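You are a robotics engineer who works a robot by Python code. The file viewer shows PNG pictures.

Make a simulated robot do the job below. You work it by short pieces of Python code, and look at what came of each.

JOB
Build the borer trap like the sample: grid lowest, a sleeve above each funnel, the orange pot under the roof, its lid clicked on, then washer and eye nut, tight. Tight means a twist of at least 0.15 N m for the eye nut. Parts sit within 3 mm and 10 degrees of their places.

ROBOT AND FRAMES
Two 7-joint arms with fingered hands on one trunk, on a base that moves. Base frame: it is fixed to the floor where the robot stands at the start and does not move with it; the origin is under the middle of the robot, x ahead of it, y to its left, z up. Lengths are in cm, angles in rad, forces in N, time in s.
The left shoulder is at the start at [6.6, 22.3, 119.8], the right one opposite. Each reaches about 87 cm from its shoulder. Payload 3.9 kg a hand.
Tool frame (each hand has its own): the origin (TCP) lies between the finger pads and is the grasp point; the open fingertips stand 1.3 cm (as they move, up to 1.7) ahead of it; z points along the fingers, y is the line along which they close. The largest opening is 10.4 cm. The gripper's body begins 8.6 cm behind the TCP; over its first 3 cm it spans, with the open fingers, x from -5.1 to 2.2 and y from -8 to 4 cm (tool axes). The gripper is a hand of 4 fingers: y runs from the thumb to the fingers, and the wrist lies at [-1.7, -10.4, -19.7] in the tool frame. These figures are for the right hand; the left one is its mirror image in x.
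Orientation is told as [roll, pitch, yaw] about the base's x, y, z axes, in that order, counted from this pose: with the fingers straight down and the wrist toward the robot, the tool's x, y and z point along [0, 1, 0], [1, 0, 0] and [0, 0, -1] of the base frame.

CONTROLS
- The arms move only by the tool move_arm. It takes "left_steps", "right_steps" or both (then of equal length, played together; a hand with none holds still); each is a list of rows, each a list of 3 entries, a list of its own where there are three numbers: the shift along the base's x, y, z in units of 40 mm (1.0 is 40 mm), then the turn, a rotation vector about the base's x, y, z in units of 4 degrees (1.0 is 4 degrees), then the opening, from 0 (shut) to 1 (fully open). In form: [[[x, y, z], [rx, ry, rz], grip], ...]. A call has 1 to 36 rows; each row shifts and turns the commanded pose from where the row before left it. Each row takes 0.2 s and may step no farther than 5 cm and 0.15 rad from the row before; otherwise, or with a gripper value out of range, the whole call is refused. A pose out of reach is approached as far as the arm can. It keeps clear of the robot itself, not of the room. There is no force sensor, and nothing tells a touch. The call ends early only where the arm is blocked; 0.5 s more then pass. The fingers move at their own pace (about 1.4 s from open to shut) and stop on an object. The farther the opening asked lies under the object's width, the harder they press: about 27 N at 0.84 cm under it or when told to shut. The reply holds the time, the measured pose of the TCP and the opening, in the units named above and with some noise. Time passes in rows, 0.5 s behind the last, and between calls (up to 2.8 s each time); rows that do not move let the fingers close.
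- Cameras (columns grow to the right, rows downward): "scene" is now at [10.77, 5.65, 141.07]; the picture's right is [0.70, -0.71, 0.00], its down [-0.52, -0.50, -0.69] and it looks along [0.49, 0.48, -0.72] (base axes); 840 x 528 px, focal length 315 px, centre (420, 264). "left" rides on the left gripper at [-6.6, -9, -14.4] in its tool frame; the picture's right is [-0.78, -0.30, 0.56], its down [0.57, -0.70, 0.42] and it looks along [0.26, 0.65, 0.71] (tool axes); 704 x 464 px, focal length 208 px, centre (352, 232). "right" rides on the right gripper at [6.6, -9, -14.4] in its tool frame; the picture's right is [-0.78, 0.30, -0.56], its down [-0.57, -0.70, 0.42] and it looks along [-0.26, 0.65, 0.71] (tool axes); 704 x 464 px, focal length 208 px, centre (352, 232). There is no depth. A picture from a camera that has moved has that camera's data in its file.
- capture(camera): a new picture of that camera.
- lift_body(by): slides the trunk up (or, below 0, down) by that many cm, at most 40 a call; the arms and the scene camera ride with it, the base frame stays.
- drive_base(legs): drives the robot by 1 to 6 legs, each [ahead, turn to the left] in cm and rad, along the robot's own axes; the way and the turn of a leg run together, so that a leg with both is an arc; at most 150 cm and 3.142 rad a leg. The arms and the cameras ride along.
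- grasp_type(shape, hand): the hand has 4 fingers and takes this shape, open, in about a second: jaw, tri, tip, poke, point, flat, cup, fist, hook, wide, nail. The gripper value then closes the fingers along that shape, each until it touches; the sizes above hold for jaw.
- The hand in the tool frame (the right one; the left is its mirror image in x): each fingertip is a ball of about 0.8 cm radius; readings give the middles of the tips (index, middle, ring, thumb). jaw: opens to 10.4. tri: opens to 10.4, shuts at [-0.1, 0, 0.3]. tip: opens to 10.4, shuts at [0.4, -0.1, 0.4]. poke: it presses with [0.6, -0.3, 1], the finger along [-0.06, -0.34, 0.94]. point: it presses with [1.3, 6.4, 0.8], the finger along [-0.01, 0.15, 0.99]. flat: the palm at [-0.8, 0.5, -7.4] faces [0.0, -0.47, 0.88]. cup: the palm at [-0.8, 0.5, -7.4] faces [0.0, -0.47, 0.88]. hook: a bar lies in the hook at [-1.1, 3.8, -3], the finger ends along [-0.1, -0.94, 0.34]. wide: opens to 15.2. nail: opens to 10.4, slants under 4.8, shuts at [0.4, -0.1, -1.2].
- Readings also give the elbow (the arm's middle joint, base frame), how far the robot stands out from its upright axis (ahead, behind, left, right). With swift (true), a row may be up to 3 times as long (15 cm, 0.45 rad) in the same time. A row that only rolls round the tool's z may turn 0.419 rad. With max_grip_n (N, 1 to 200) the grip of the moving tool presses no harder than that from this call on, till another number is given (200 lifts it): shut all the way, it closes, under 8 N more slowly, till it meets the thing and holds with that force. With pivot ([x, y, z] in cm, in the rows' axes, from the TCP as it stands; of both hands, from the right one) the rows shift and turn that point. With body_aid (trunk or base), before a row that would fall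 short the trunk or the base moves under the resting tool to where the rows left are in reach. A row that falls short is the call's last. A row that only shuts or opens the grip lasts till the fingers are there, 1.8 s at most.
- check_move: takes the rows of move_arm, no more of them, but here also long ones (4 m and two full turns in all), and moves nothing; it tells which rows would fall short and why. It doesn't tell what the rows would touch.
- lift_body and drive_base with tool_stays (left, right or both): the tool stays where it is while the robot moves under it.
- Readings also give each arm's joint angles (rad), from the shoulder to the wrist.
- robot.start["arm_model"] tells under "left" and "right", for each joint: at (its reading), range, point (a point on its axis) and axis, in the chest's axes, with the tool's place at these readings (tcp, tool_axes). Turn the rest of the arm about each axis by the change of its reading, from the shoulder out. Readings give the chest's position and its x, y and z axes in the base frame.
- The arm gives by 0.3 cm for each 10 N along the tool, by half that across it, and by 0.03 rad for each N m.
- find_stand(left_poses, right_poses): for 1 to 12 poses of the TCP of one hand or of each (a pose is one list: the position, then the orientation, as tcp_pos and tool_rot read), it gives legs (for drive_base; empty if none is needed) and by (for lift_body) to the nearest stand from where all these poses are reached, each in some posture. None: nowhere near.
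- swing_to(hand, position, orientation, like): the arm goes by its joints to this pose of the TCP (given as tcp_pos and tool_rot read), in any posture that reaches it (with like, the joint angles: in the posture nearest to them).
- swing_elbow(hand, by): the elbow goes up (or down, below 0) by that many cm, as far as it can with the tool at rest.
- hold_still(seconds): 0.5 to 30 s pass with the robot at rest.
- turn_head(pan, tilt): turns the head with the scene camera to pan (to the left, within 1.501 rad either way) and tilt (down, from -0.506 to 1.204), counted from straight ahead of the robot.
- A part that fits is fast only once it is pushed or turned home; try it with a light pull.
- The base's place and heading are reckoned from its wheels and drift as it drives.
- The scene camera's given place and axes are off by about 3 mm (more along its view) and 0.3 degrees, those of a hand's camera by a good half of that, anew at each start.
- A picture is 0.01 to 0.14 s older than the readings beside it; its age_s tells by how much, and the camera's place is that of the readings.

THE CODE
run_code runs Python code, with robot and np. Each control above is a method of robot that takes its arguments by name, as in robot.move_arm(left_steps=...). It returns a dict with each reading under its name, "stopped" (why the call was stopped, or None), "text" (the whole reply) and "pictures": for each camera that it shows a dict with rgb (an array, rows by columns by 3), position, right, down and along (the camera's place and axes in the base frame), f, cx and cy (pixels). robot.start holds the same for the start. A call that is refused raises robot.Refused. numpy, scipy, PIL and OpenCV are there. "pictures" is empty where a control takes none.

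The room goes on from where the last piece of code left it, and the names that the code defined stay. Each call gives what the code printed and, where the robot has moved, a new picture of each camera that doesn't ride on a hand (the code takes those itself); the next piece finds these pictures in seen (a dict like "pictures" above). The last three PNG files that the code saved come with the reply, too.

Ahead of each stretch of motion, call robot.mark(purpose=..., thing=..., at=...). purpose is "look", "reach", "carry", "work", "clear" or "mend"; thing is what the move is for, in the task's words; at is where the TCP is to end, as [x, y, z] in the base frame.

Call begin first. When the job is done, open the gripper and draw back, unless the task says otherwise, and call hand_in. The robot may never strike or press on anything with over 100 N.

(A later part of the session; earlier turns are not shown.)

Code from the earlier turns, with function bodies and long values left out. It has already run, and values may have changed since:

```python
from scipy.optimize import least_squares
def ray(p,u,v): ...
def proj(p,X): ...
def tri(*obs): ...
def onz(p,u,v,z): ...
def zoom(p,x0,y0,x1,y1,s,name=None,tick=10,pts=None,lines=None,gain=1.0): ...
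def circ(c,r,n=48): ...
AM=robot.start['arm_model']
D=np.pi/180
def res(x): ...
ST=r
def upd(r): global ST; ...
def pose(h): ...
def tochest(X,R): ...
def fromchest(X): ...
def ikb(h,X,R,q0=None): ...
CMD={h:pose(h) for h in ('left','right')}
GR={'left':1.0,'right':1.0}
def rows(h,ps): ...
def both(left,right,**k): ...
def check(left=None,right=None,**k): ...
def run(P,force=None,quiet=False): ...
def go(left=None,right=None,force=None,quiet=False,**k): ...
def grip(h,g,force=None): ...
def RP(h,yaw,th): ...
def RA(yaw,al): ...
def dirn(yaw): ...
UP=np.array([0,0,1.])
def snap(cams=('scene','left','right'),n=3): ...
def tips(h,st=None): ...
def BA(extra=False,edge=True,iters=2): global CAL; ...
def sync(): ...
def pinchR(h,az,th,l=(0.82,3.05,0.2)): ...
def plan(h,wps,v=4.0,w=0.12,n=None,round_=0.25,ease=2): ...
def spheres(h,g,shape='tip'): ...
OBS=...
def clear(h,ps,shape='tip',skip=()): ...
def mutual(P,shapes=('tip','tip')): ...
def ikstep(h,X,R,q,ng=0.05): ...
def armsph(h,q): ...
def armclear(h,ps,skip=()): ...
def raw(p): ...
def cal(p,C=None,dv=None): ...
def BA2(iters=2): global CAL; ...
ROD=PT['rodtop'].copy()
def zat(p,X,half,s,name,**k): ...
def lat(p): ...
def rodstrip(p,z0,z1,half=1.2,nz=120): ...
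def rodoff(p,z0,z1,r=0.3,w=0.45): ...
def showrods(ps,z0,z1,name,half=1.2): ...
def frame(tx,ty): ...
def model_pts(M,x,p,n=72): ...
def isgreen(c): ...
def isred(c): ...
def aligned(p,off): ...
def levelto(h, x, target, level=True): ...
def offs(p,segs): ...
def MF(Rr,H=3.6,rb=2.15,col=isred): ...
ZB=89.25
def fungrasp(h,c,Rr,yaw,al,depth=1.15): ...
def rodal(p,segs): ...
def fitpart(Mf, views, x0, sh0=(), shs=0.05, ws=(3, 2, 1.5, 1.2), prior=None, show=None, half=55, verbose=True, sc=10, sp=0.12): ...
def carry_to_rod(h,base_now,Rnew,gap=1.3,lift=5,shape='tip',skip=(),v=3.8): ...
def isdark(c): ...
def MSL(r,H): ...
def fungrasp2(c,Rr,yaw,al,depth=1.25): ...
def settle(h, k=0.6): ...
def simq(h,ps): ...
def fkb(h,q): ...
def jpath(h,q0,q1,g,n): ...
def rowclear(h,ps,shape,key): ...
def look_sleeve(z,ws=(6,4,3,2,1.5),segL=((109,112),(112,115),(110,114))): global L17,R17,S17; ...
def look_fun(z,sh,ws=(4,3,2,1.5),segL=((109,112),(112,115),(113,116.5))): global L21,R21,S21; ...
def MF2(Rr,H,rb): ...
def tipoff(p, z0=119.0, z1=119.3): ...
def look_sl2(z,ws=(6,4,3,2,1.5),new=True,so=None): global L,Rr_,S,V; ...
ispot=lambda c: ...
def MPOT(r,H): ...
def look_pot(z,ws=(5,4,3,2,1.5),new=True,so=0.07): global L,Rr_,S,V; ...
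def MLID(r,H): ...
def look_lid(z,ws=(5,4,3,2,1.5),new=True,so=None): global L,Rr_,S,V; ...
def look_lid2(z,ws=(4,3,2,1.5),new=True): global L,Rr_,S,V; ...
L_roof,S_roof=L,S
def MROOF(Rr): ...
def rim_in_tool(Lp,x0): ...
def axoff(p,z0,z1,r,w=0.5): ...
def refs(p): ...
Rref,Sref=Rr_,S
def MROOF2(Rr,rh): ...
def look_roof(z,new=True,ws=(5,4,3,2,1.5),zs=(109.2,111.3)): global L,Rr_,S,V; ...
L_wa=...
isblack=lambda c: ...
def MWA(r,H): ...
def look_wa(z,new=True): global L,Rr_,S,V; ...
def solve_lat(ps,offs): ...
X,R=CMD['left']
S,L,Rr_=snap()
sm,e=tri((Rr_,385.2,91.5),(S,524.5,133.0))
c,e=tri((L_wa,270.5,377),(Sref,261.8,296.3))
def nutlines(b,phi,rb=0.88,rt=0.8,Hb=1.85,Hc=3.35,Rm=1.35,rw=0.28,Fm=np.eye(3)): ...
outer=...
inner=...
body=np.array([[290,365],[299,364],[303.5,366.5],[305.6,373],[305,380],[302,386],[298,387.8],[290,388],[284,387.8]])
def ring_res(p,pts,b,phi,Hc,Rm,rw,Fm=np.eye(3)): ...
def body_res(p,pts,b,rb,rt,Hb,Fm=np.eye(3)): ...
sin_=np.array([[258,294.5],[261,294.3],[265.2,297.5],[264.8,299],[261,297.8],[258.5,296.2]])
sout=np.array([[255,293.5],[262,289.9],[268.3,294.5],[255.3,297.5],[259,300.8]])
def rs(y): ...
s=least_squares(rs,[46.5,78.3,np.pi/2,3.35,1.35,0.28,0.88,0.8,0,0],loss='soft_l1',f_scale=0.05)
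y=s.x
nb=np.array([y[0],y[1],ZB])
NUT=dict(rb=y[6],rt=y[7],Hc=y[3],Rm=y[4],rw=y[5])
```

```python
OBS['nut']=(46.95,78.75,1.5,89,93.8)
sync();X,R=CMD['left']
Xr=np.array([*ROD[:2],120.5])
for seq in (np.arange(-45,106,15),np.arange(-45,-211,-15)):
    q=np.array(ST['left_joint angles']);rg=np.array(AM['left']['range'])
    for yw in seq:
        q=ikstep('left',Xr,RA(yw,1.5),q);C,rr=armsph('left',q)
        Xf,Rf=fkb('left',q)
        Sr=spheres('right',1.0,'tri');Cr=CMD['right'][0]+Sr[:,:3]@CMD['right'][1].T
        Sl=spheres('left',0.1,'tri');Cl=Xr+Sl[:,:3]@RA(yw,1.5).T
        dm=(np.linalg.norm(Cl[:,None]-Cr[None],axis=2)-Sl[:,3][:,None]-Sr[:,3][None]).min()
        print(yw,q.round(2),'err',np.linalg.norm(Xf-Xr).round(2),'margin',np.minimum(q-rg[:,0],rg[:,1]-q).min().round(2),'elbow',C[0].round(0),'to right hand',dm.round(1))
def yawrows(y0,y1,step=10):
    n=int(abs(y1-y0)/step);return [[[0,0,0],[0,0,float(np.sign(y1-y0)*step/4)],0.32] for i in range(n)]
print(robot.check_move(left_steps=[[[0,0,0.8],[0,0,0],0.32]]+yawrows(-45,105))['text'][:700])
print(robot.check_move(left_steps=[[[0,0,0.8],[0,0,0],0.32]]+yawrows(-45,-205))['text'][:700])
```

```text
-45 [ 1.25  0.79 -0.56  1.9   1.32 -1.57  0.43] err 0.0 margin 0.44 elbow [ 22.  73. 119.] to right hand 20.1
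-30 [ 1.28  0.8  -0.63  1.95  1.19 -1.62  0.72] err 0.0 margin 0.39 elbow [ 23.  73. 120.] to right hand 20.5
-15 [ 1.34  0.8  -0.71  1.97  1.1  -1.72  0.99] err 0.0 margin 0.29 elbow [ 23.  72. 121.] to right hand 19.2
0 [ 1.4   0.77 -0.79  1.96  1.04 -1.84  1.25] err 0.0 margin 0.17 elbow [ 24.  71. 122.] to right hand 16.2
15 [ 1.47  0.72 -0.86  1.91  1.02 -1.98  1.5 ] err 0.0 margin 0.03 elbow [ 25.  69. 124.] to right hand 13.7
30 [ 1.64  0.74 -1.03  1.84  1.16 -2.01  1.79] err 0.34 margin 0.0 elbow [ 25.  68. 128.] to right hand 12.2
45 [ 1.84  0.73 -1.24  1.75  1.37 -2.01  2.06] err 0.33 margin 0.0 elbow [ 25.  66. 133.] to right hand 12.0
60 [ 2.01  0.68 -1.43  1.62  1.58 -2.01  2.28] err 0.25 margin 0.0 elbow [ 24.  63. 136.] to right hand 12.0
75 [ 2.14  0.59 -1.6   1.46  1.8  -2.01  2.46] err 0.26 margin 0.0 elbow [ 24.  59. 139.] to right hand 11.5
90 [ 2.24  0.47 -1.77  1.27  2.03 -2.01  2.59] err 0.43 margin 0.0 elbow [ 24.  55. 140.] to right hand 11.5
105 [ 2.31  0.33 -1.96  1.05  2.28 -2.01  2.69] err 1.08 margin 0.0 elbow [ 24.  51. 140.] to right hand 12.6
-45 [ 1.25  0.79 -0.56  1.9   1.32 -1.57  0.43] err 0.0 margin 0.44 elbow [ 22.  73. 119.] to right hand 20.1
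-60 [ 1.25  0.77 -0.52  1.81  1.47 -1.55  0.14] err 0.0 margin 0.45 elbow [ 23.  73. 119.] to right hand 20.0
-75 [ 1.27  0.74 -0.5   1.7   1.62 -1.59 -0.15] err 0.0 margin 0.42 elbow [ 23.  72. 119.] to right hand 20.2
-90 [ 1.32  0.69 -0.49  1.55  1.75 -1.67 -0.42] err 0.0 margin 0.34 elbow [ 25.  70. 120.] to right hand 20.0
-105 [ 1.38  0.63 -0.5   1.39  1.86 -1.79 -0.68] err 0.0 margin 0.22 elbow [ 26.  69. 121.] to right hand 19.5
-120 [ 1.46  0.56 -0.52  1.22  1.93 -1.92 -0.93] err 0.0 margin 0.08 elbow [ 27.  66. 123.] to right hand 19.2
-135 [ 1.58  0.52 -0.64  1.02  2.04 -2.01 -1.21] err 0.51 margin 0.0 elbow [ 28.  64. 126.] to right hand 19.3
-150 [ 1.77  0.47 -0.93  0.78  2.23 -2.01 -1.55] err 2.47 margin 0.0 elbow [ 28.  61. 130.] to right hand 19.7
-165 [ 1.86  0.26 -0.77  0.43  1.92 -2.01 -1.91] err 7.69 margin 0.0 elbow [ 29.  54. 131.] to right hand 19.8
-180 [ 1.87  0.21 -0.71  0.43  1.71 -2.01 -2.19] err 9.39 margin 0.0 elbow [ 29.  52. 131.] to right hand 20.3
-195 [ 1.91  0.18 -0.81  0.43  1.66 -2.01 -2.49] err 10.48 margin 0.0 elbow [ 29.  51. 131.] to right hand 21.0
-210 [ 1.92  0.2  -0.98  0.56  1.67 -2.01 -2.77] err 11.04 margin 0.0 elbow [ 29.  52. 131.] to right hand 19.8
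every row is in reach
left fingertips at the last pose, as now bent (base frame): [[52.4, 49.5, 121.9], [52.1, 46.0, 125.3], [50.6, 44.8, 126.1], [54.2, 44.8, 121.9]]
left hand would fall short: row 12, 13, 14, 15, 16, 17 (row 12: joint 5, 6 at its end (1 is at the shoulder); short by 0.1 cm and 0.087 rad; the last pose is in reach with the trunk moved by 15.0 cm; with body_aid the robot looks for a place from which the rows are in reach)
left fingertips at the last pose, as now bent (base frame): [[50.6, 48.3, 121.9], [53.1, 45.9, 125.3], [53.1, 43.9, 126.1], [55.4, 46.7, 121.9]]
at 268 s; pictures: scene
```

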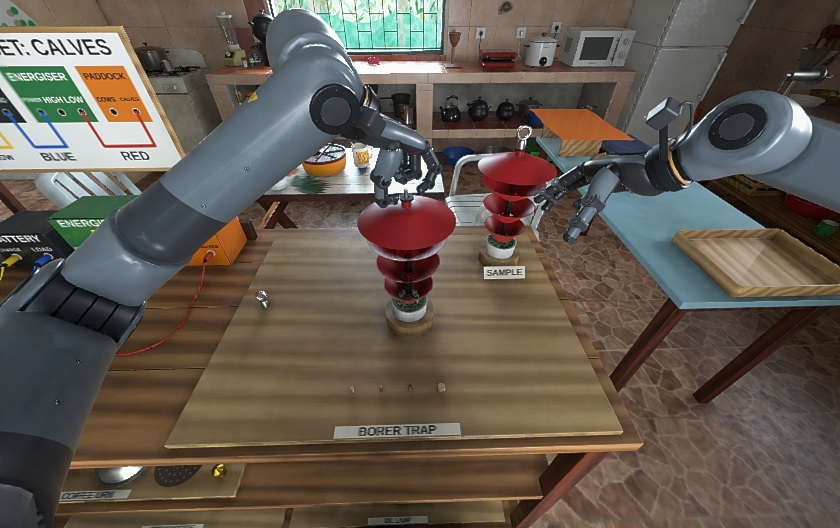

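```python
for up in (8,14,20):
    Xr=np.array([*ROD[:2],120.5-up]);print('trunk up',up)
    q0=np.array(ST['left_joint angles'])
    for z in np.linspace(0,1,6): q0=ikstep('left',CMD['left'][0]*(1-z)+Xr*z,RA(-45,1.5),q0)
    for seq in (np.arange(-45,91,15),np.arange(-45,-196,-15)):
        q=q0.copy()
        for yw in seq:
            q=ikstep('left',Xr,RA(yw,1.5),q);Xf,Rf=fkb('left',q)
            if yw%45==0 or yw in(60,-150,-165): print(yw,q.round(2),'err',np.linalg.norm(Xf-Xr).round(2),'margin',np.minimum(q-rg[:,0],rg[:,1]-q).min().round(2))
print(ST['text'][:1500])
```

```text
trunk up 8
-45 [ 1.09  0.83 -0.65  2.    1.22 -1.43  0.44] err 0.0 margin 0.51
0 [ 1.23  0.76 -0.86  2.05  0.88 -1.77  1.29] err 0.0 margin 0.24
45 [ 1.62  0.69 -1.21  1.84  1.19 -2.01  2.13] err 0.47 margin 0.0
60 [ 1.79  0.66 -1.38  1.73  1.43 -2.01  2.38] err 0.26 margin 0.0
90 [ 2.02  0.5  -1.63  1.41  1.86 -2.01  2.75] err 0.2 margin 0.0
-45 [ 1.09  0.83 -0.65  2.    1.22 -1.43  0.44] err 0.0 margin 0.51
-90 [ 1.18  0.74 -0.59  1.67  1.72 -1.53 -0.47] err 0.0 margin 0.48
-135 [ 1.4   0.53 -0.65  1.18  1.96 -1.95 -1.24] err 0.0 margin 0.06
-150 [ 1.53  0.49 -0.82  1.01  2.07 -2.01 -1.52] err 0.7 margin 0.0
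-165 [ 1.7   0.44 -1.1   0.84  2.24 -2.01 -1.86] err 2.15 margin 0.0
-180 [ 1.85  0.34 -1.39  0.67  2.36 -2.01 -2.21] err 3.8 margin 0.0
trunk up 14
-45 [ 0.98  0.83 -0.71  2.03  1.11 -1.34  0.43] err 0.0 margin 0.48
0 [ 1.08  0.72 -0.89  2.07  0.71 -1.72  1.28] err 0.0 margin 0.29
45 [ 1.42  0.63 -1.18  1.86  1.   -2.01  2.13] err 0.92 margin 0.0
60 [ 1.63  0.62 -1.35  1.76  1.28 -2.01  2.42] err 0.41 margin 0.0
90 [ 1.85  0.49 -1.56  1.46  1.73 -2.01  2.83] err 0.15 margin 0.0
-45 [ 0.98  0.83 -0.71  2.03  1.11 -1.34  0.43] err 0.0 margin 0.48
-90 [ 1.08  0.76 -0.65  1.71  1.68 -1.43 -0.52] err 0.0 margin 0.58
-135 [ 1.3   0.54 -0.72  1.24  1.93 -1.86 -1.3 ] err 0.0 margin 0.15
-150 [ 1.39  0.46 -0.77  1.09  1.94 -2.   -1.54] err 0.0 margin 0.0
-165 [ 1.54  0.43 -1.    0.94  2.08 -2.01 -1.85] err 1.14 margin 0.0
-180 [ 1.69  0.37 -1.28  0.82  2.22 -2.01 -2.17] err 2.01 margin 0.0
trunk up 20
-45 [ 0.87  0.82 -0.78  2.03  0.99 -1.24  0.42] err 0.0 margin 0.48
0 [ 0.93  0.67 -0.92  2.05  0.54 -1.66  1.26] err 0.0 margin 0.34
45 [ 1.16  0.5  -1.08  1.82  0.67 -2.01  2.03] err 2.12 margin 0.0
60 [ 1.41  0.54 -1.29  1.74  1.05 -2.01  2.41] err 1.33 margin 0.0
90 [ 1.68  0.45 -1.51  1.47  1.57 -2.01  2.87] err 0.17 margin 0.0
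-45 [ 0.87  0.82 -0.78  2.03  0.99 -1.24  0.42] err 0.0 margin 0.48
-90 [ 1.01  0.76 -0.73  1.72  1.64 -1.33 -0.58] err 0.0 margin 0.68
-135 [ 1.23  0.54 -0.79  1.25  1.89 -1.77 -1.37] err 0.0 margin 0.23
-150 [ 1.31  0.45 -0.84  1.1   1.91 -1.92 -1.62] err 0.0 margin 0.09
-165 [ 1.41  0.39 -0.96  0.97  1.94 -2.01 -1.88] err 0.3 margin 0.0
-180 [ 1.54  0.34 -1.18  0.87  2.04 -2.01 -2.17] err 1.15 margin 0.0
clock: 268.0
left_tcp_pos: [52.67, 47.07, 117.35]
left_tool_rot: [-0.002, -0.027, -0.517]
left_gripper_width: 3.43
left_shape: nail
left_fingertips: [[-0.9, 2.4, -1.21], [1.15, -0.42, -4.66], [3.07, -0.75, -5.61], [-0.11, -2.63, -1.29]]
left_joint angles: [1.176, 0.782, -0.583, 1.925, 1.262, -1.525, 0.422]
left_elbow: [22.01, 73.07, 117.16]
right_tcp_pos: [58.05, 23.96, 114.9]
right_tool_rot: [0.639, 0.112, 0.261]
right_gripper_width: 10.13
right_shape: tri
right_fingertips: [[1.18, 5.91, 0.29], [-1.06, 6.05, 0.4], [-3.02, -0.67, -5.34], [0.02, -5.96, 0.13]]
right_joint angles: [1.082, 1.676, -0.962, 1.754, -1.026, 0.876, -2.628]
right_elbow: [27.47, -13.58, 126.87]
left joints allow a turn about the tool's z of: [1.92, -2.793]
trunk travel left (down, up): [-65.0, 29.0]
robot x, y, heading: [-1.3, 29.62, 0.266]
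stands out: [64.1, 24.2, 43.2, 56.2]
chest position: [-1.72, 29.74, 119.63]
chest axes: [[0.9649, 0.2627, -0.0002], [-0.2627, 0.9649, 0.0001], [0.0002, 0.0, 1.0]]
head pan, tilt: [0.0, 0.719]
at 268 s; pictures: none, as the robot has not moved
```

```python
OBS['hub']=(ROD[0],ROD[1],1.1,114,118.1)
nb=np.array([46.95,78.75,ZB])
Rnu=RA(-12,1.5)
sync();X,R=CMD['left']
Xb=nb+UP*11.5+np.array([0,-1,0])
wl=[(X+UP*3.8,R,None),(np.array([50,61,120]),RA(-32,1.5),None),(np.array([47.6,75,109]),Rnu,None),(Xb,Rnu,None)]
P=plan('left',wl,v=4)
clear('left',P,'nail');rowclear('left',P,'nail','roof');armclear('left',P);clear('left',[(Xb,Rnu,1.0)],'tri')
robot.mark(purpose='reach',thing='eye nut',at=(nb+UP*1.35).tolist())
r=run({'left':P})
if not r['stopped']:
    upd(robot.grasp_type(shape='tri',hand='left'));GR['left']=1.0
    sync();go(left=[(nb+UP*6.2-Rnu@np.array([0.12,0.0,0]),Rnu,0.3)],n=7,force=12)
    S,L,Rr_=snap();L_nu,S_nu=L,S
    zat(L,nb+UP*2.5,45,10,'a.png',lines=nutlines(nb,1.88,**NUT),pts=list(tips('left')),gain=1.3)
    showrods([Rr_,S],112,123,'b.png',half=2.5)
    zat(S,nb+UP*4,30,14,'c.png',lines=nutlines(nb,1.88,**NUT),pts=list(tips('left')),gain=1.3)
```

```text
left clearance {'hub': (0.1, 0.0, 7.0), 'roof2': (0.6, 0.0, 0.0), 'rod': (0.9, 0.0, 7.0), 'pot': (1.3, 0.0, 7.0), 'roof': (1.9, 0.0, 0.0), 'sl3': (4.9, 0.0, 7.0), 'nut': (5.9, 12.0, 7.0)}
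roof [ 1.9  4.1  4.   3.7  4.1  6.1  8.8 11.7 15.  16.5 16.6 17.  17.4]
left arm clearance {} q [ 0.4   1.31 -0.31  1.99  1.13 -1.11  0.44] margin 0.43 elbow [  1.39  81.62 113.7 ]
left clearance {}
left X [ 47.1   77.74 100.67] err [ 0.15 -0.01 -0.08] rot err deg [ 0.33  0.2  -0.14] w 3.43 
 tips [[-0.9, 2.4, -1.21], [1.11, -0.34, -4.6], [2.99, -0.72, -5.44], [-0.11, -2.63, -1.29]] q [0.37, 1.21, -0.241, 1.977, 1.068, -1.192, 0.394] elbow [2.11, 80.94, 111.22]
left X [46.88 78.65 95.74] err [-0.08  0.02  0.29] rot err deg [-0.11  0.    0.25] w 3.24 
 tips [[-0.94, 2.31, 0.34], [1.07, 2.33, 0.36], [2.99, -0.72, -5.44], [0.01, -2.44, 0.31]] q [0.297, 1.168, -0.276, 1.937, 1.0, -1.094, 0.374] elbow [1.17, 80.14, 109.29]
at 274 s; pictures: scene, a.png, b.png, c.png
```

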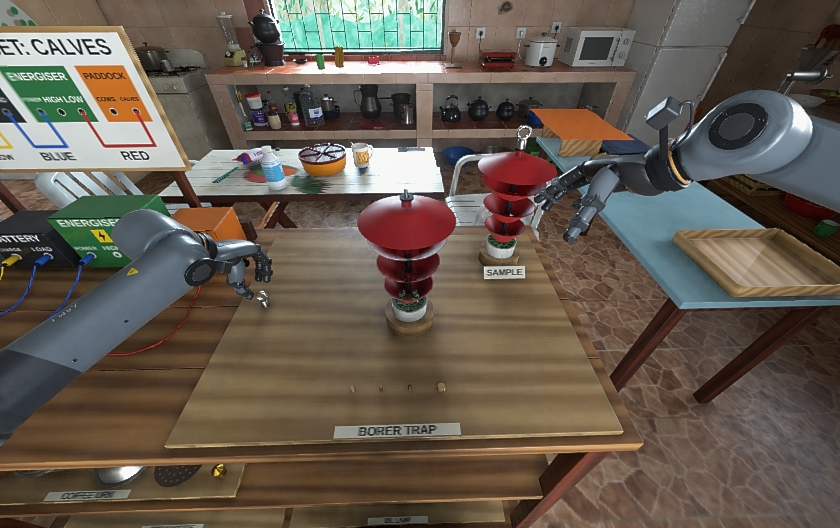

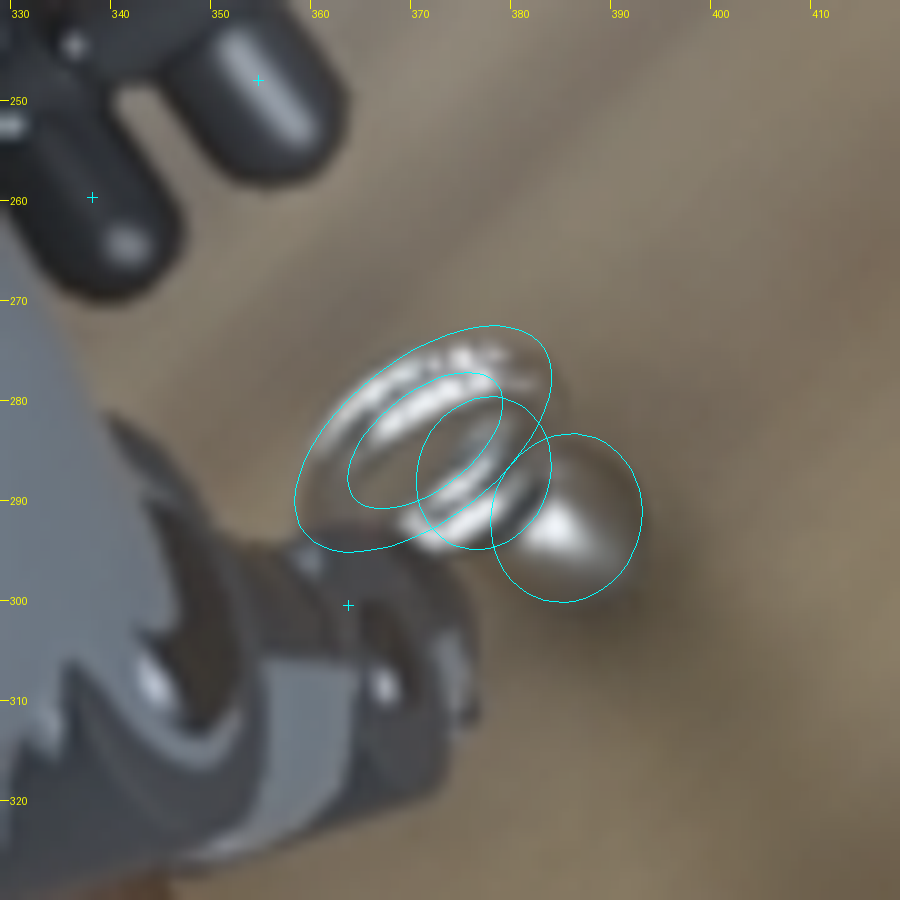

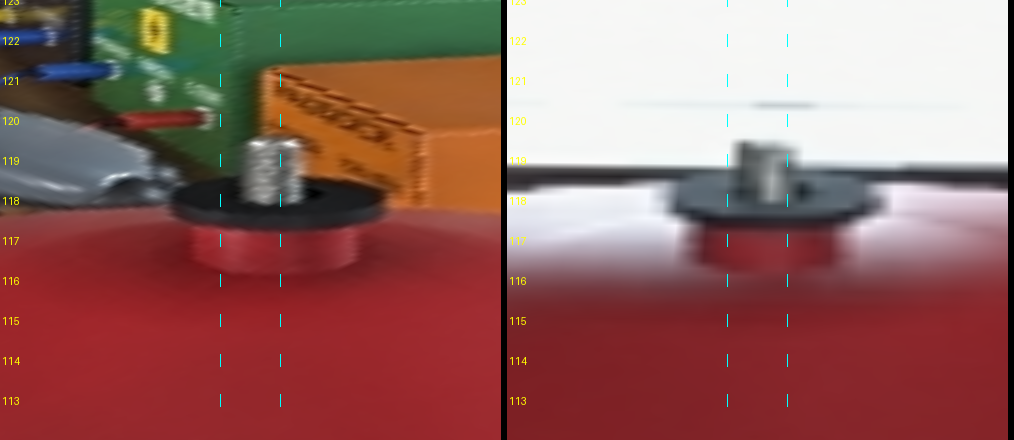

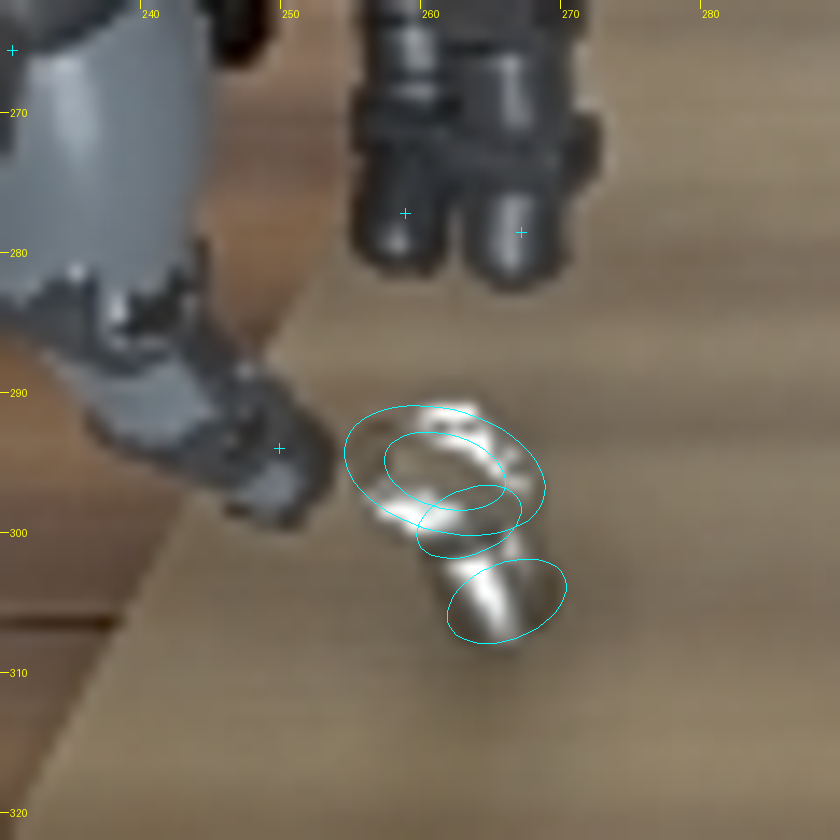

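```python
u,v=proj(L,nb+UP*1.8);nb2=onz(L,u+0.6,v+1.0,ZB+1.8)-UP*1.8;print(nb2)
sync();X,R=CMD['left']
Xg=nb2+UP*1.05-R@np.array([0.12,0.1,0.35])
go(left=[(Xg,R,None)],v=1.4)
print(tips('left'))
S,L,Rr_=snap()
zat(L,nb+UP*2.0,40,11,'a.png',lines=nutlines(nb2,1.88,**NUT),pts=list(tips('left')),gain=1.3)
zat(S,nb+UP*2,24,18,'c.png',lines=nutlines(nb2,1.88,**NUT),pts=list(tips('left')),gain=1.3)
X,R=pose('left');print(R.T@(nb2+UP*1.05-X))
```

```text
[46.83 78.72 89.25]
left X [46.63 78.65 90.5 ] err [-0.09  0.05 -0.15] rot err deg [0. 0. 0.] w 3.17 
 tips [[-0.92, 2.42, 0.41], [1.07, 2.33, 0.36], [2.99, -0.72, -5.44], [0.01, -2.44, 0.31]] q [0.251, 1.11, -0.335, 1.892, 0.913, -1.009, 0.363] elbow [0.68, 79.46, 107.4]
[[49.11 77.88 90.15]
 [48.9  79.86 90.2 ]
 [45.59 81.59 95.91]
 [44.2  78.51 90.13]]
[0.06 0.19 0.21]
at 276 s; pictures: scene, a.png, c.png
```

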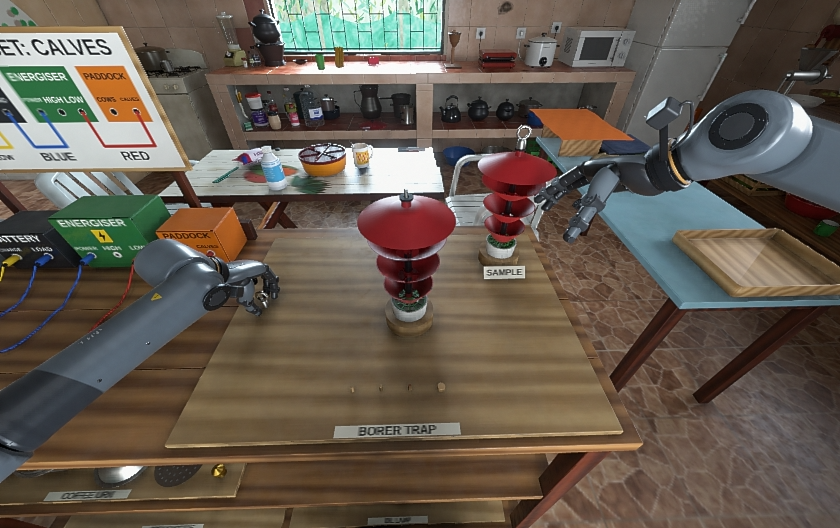

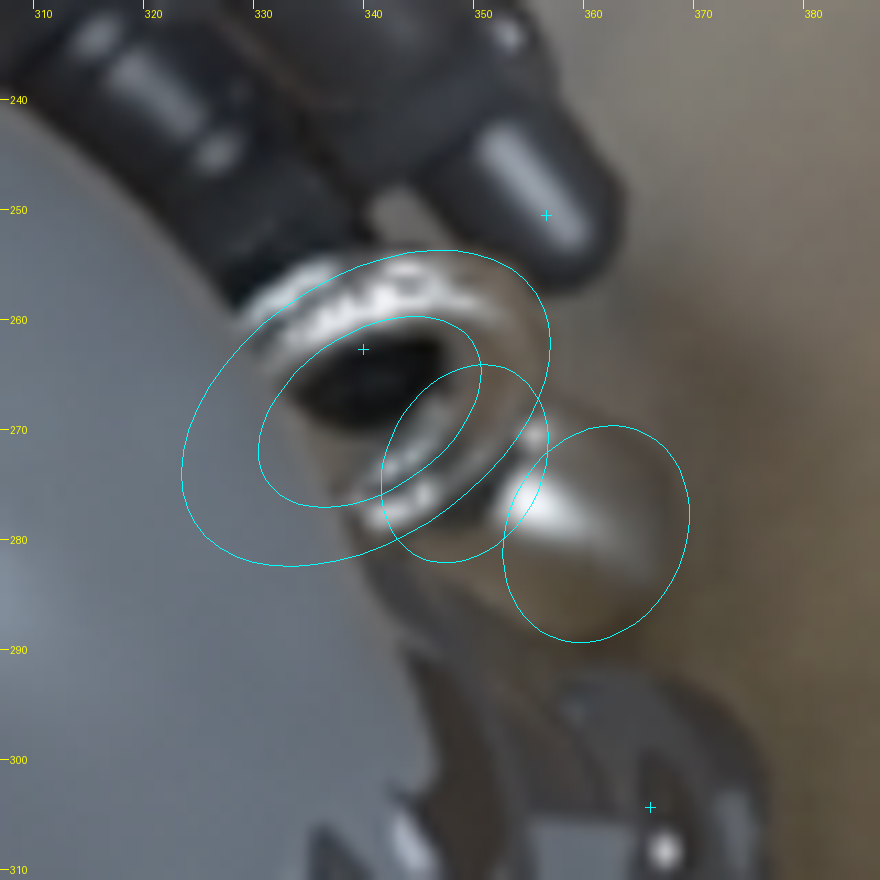

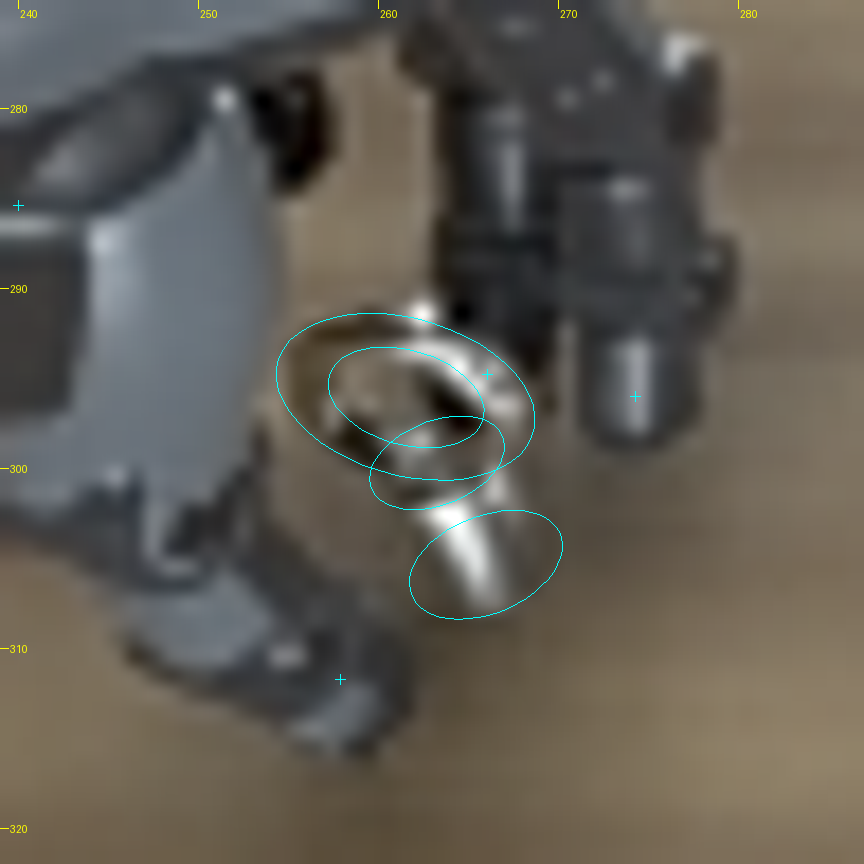

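```python
sync();X,R=CMD['left']
d=R@np.array([0.02,0.12,0]);d[2]=0.15
go(left=[(X+d,R,None)],n=1,quiet=True)
grip('left',0.0,12)
print(tips('left'))
S,L,Rr_=snap()
zat(L,nb+UP*2.0,40,11,'a.png',lines=nutlines(nb2,1.88,**NUT),pts=list(tips('left')),gain=1.3)
zat(S,nb+UP*2,24,18,'c.png',lines=nutlines(nb2,1.88,**NUT),pts=list(tips('left')),gain=1.3)
X,R=pose('left');print(R.T@(nb2+UP*1.05-X))
```

```text
left X [46.83 78.62 90.64] err [ 0.08 -0.06 -0.01] rot err deg [0. 0. 0.] w 0.85 
 tips [[-0.82, 1.06, 0.34], [1.06, 1.08, 0.37], [2.94, -0.66, -5.85], [-0.11, -1.25, 0.24]] q [0.255, 1.11, -0.335, 1.89, 0.915, -1.011, 0.363] elbow [0.89, 79.33, 107.5]
[[47.95 77.87 90.33]
 [47.85 79.74 90.3 ]
 [45.84 81.52 96.46]
 [45.6  78.43 90.37]]
[ 0.11 -0.01  0.34]
at 278 s; pictures: scene, a.png, c.png
```

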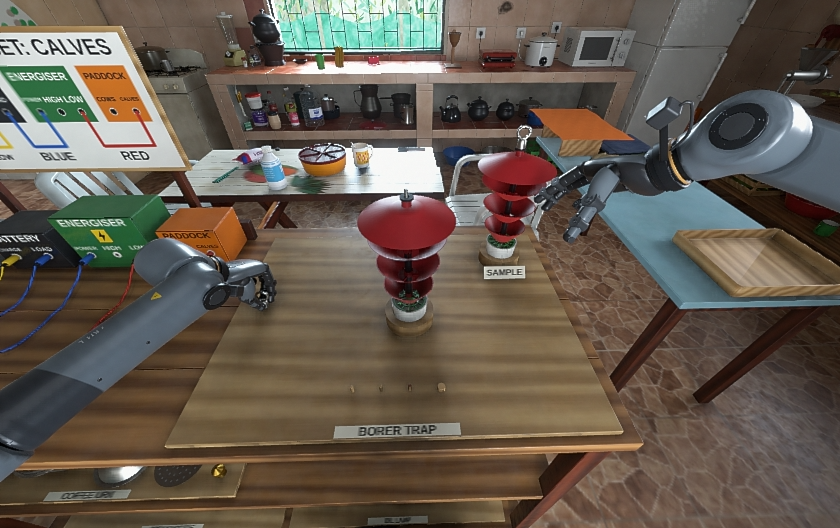

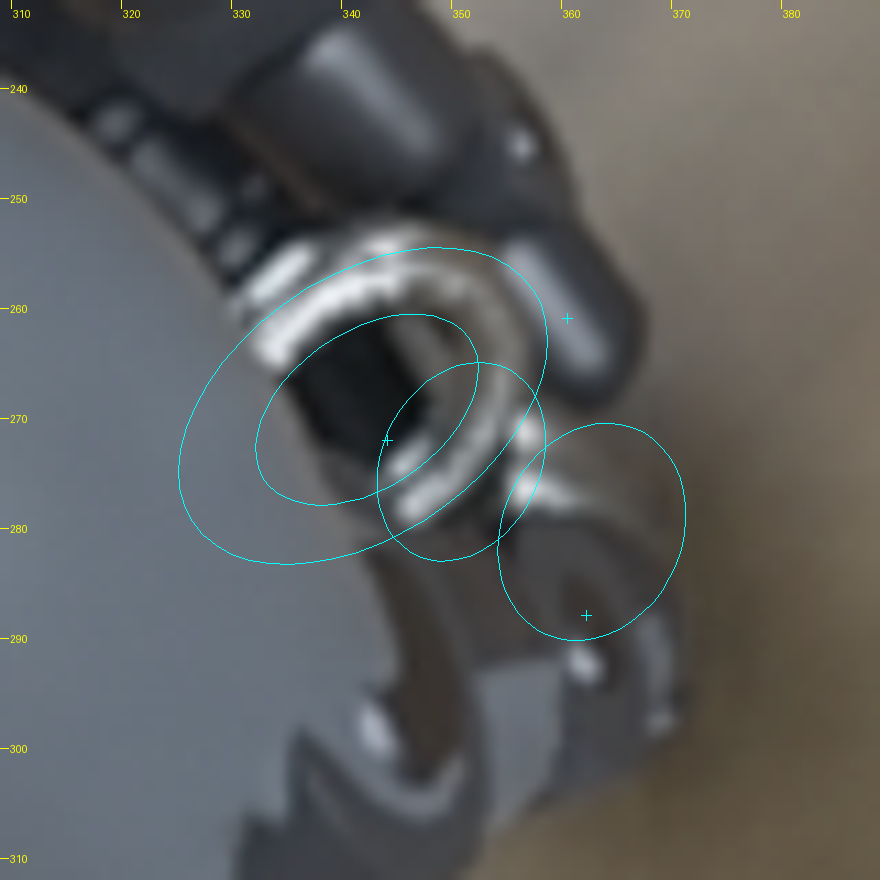

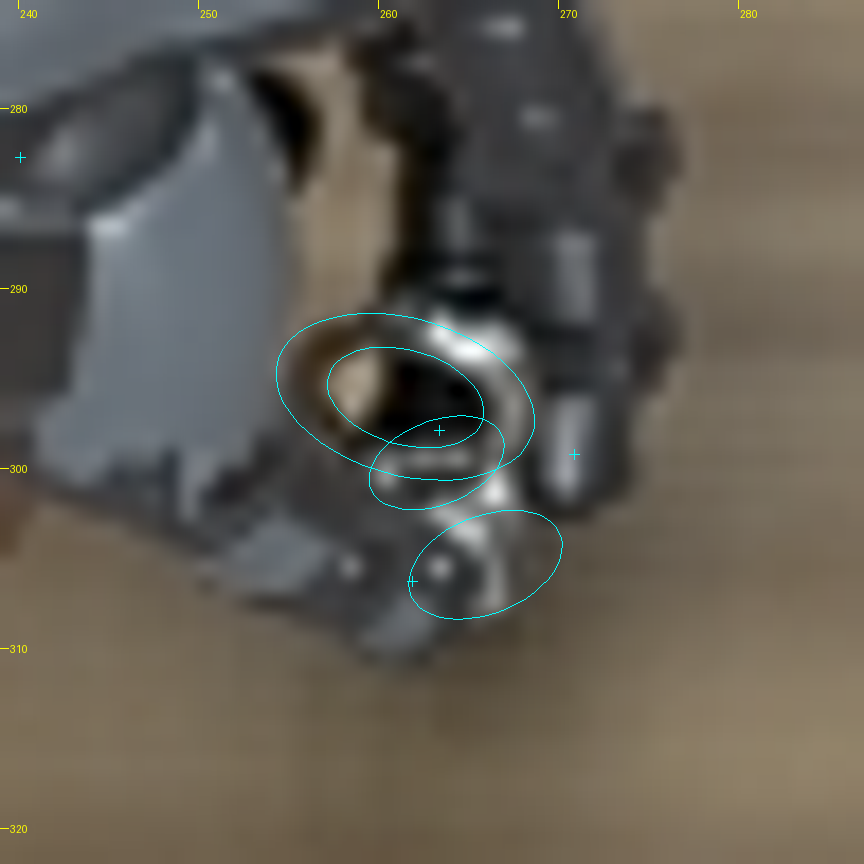

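```python
sync();X,R=CMD['left']
bn=np.array([0.13,0.05,1.39]);Rq=RA(-28,1.5)
Xt=ROD+UP*1.0-Rq@bn
robot.mark(purpose='carry',thing='eye nut',at=Xt.tolist())
wl=[(X+np.array([0.3,-2,13]),R,None),(np.array([49.5,63,121]),Rq,None),(Xt+[-0.7,3.5,0.7],Rq,None),(Xt,Rq,None)]
P={'left':plan('left',wl,v=3.5,ease=3)}
del OBS['nut']
clear('left',P['left'],'tri');rowclear('left',P['left'],'tri','roof');armclear('left',P['left'])
run(P)
def look_nut(z0=116,z1=127,new=True):
    global S,L,Rr_
    if new: S,L,Rr_=snap()
    showrods([L,Rr_,S],z0,z1,'b.png',half=2.0)
    zat(Rr_,ROD+UP*2,45,10,'a.png',gain=1.4,tick=5)
    zat(S,ROD+UP*2,24,18,'c.png',gain=1.4,tick=5)
look_nut()
```

```text
left clearance {'board': (1.0, 0.0, 19.0), 'rod': (1.2, 16.0, 0.0), 'hub': (2.4, 17.0, 19.0), 'roof2': (3.7, 17.0, 0.0), 'pot': (4.3, 17.0, 0.0), 'roof': (5.0, 17.0, 0.0)}
roof [19.3 18.5 17.7 16.9 16.4 15.9 15.5 13.4 11.3  9.8  8.2  6.7  5.3  5.1  5.5  5.5  5.2  5. ]
left arm clearance {} q [ 1.36  0.85 -0.69  1.95  1.24 -1.6   0.77] margin 0.39 elbow [ 22.19  73.26 122.07]
left X [ 52.    46.85 121.87] err [-0.08 -0.07  0.1 ] rot err deg [-0.37 -0.08 -0.03] w 0.66 
 tips [[-0.82, 1.06, 0.34], [1.06, 1.08, 0.37], [2.99, -0.45, -6.51], [0.0, -1.2, 0.14]] q [1.306, 0.794, -0.621, 1.946, 1.19, -1.653, 0.754] elbow [22.92, 72.73, 120.64]
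at 283 s; pictures: scene, b.png, a.png, c.png
```

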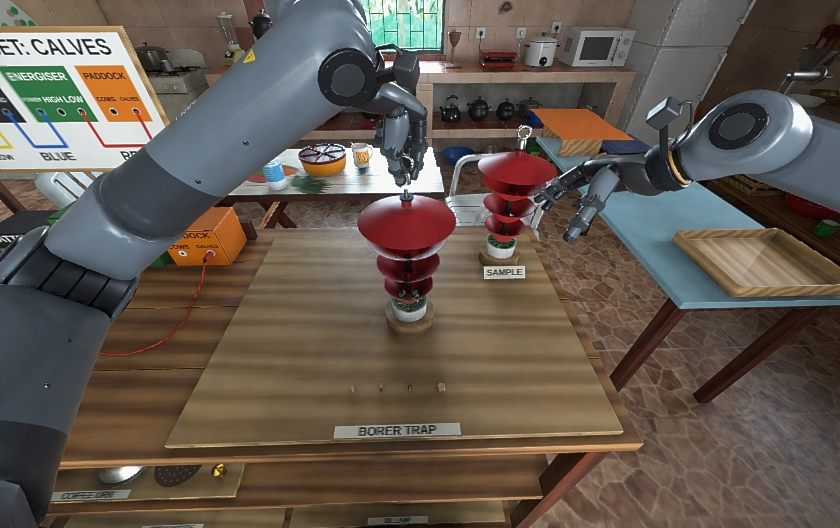

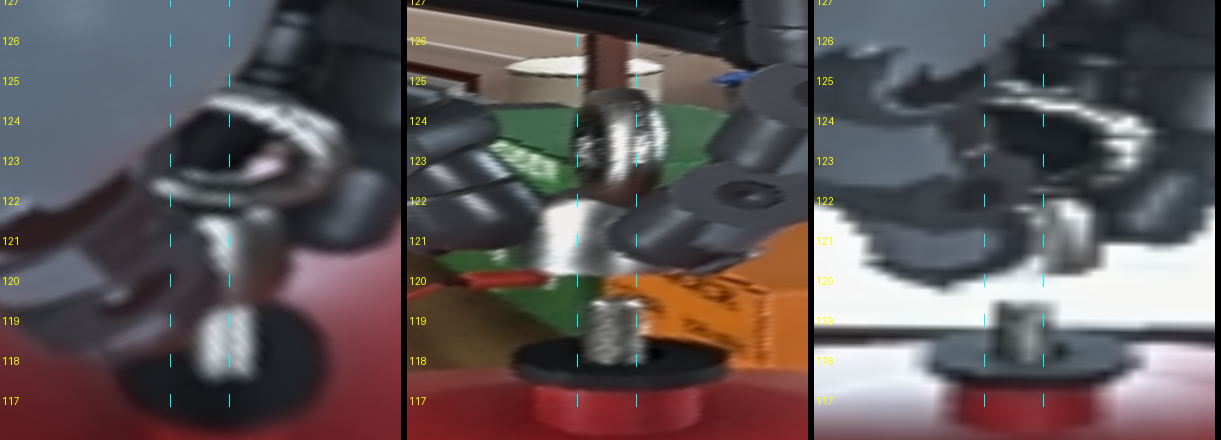

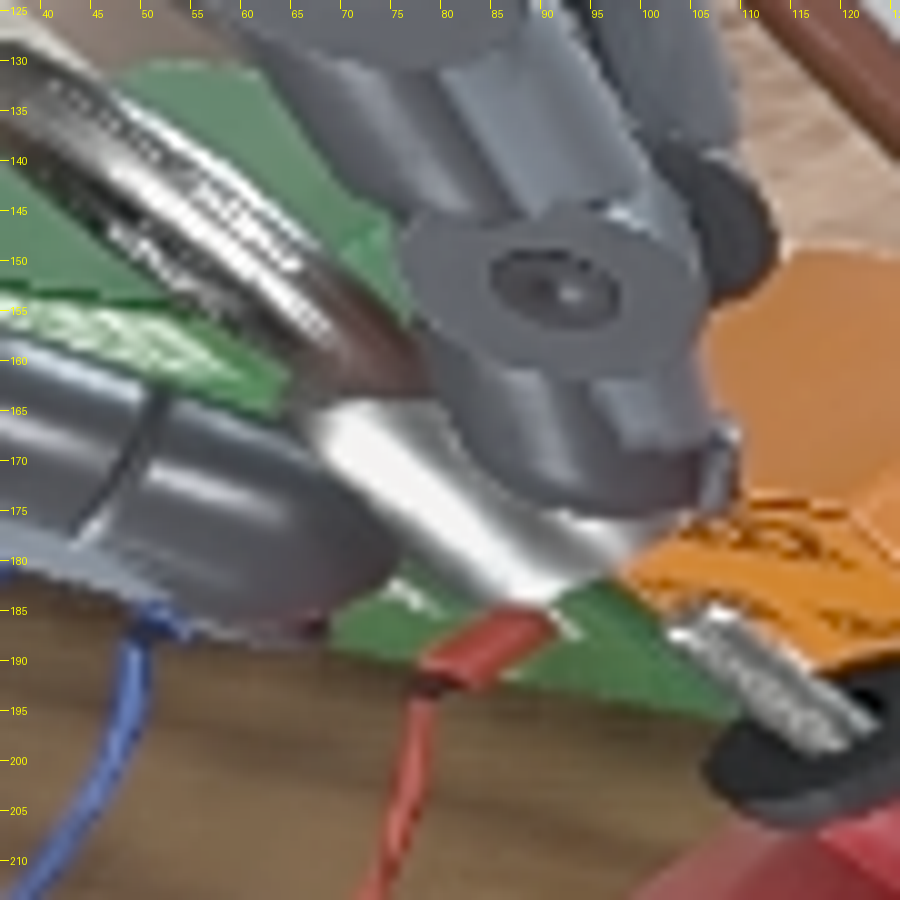

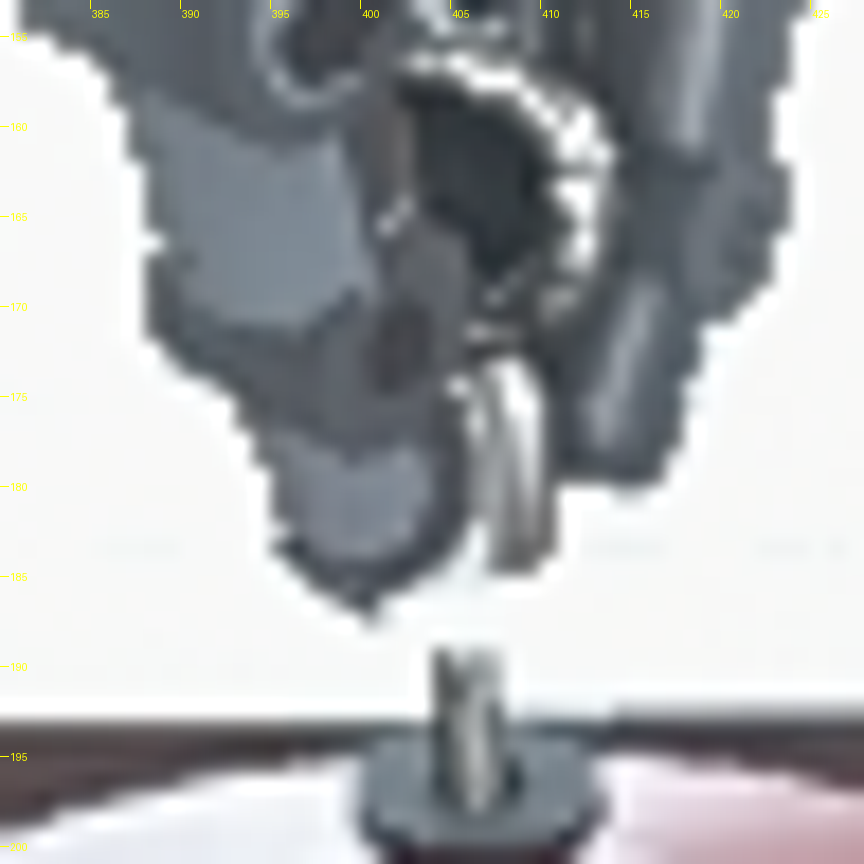

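```python
print([(axoff(p,118.5,119.2,0.27)) for p in (L,Rr_,S)])
NUT['rb']=0.87
Ra,Sa,La=aligned(Rr_,0.095),aligned(S,0.11),aligned(L,0.22)
ringR=np.array([[40,128.2],[50,134.6],[60,142],[70,150.5],[38,141],[45,146.7],[55,154.5],[62,159]])
bodyR=np.array([[75.3,178.3],[80,182],[84,184.3],[88,184.7],[95,182.7],[100,179.6]])
bodyS=np.array([[410.6,176],[411,182],[409,185]]);ringS=np.array([[408,156],[412.3,158.5],[414,163],[413,169],[408,159.3],[410.4,163],[410,167]])
def fitnut(obs,y0,wphi=0.0):
    def rs(y):
        Fm=frame(y[3],y[4]);out=[]
        for k,(p,rp,bp,w) in enumerate(obs):
            b=y[:3]+UP*y[6+k]
            if len(rp): out.append(w*ring_res(p,rp,b,y[5],NUT['Hc'],NUT['Rm'],NUT['rw'],Fm))
            if len(bp): out.append(w*body_res(p,bp,b,NUT['rb'],NUT['rt'],1.85,Fm))
        return np.concatenate(out+[y[6:]*0.3])
    s=least_squares(rs,np.r_[y0,np.zeros(len(obs))],loss='soft_l1',f_scale=0.04,diff_step=None,x_scale=[1,1,1,.3,.3,1]+[1]*len(obs));y=s.x
    print('rel rod',y[:3]-ROD,'tilt',y[3:5]/D,'phi',y[5]/D,'dz',y[6:],'res',np.abs(s.fun).mean().round(3));return y
for ph in (80,100): y=fitnut([(Ra,ringR,bodyR,1),(Sa,ringS,bodyS,0.5)],[*ROD[:2],120.45,0,0,ph*D])
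ln=nutlines(y[:3],y[5],Fm=frame(y[3],y[4]),**NUT)
zat(Ra,ROD+UP*3,50,10,'a.png',gain=1.4,tick=5,lines=ln)
zat(Sa,ROD+UP*2.5,22,20,'c.png',gain=1.4,tick=5,lines=ln)
zat(La,ROD+UP*2,34,14,'b.png',gain=1.4,tick=5,lines=ln)
```

```text
[0.28, 0.15, 0.09]
rel rod [-0.09  0.06  1.04] tilt [1.97 0.09] phi 81.44521480168251 dz [-0.03  0.03] res 0.026
rel rod [-0.1   0.07  1.01] tilt [2.12 1.5 ] phi 96.38118645883347 dz [-0.02  0.02] res 0.021
at 283 s; pictures: a.png, c.png, b.png
```

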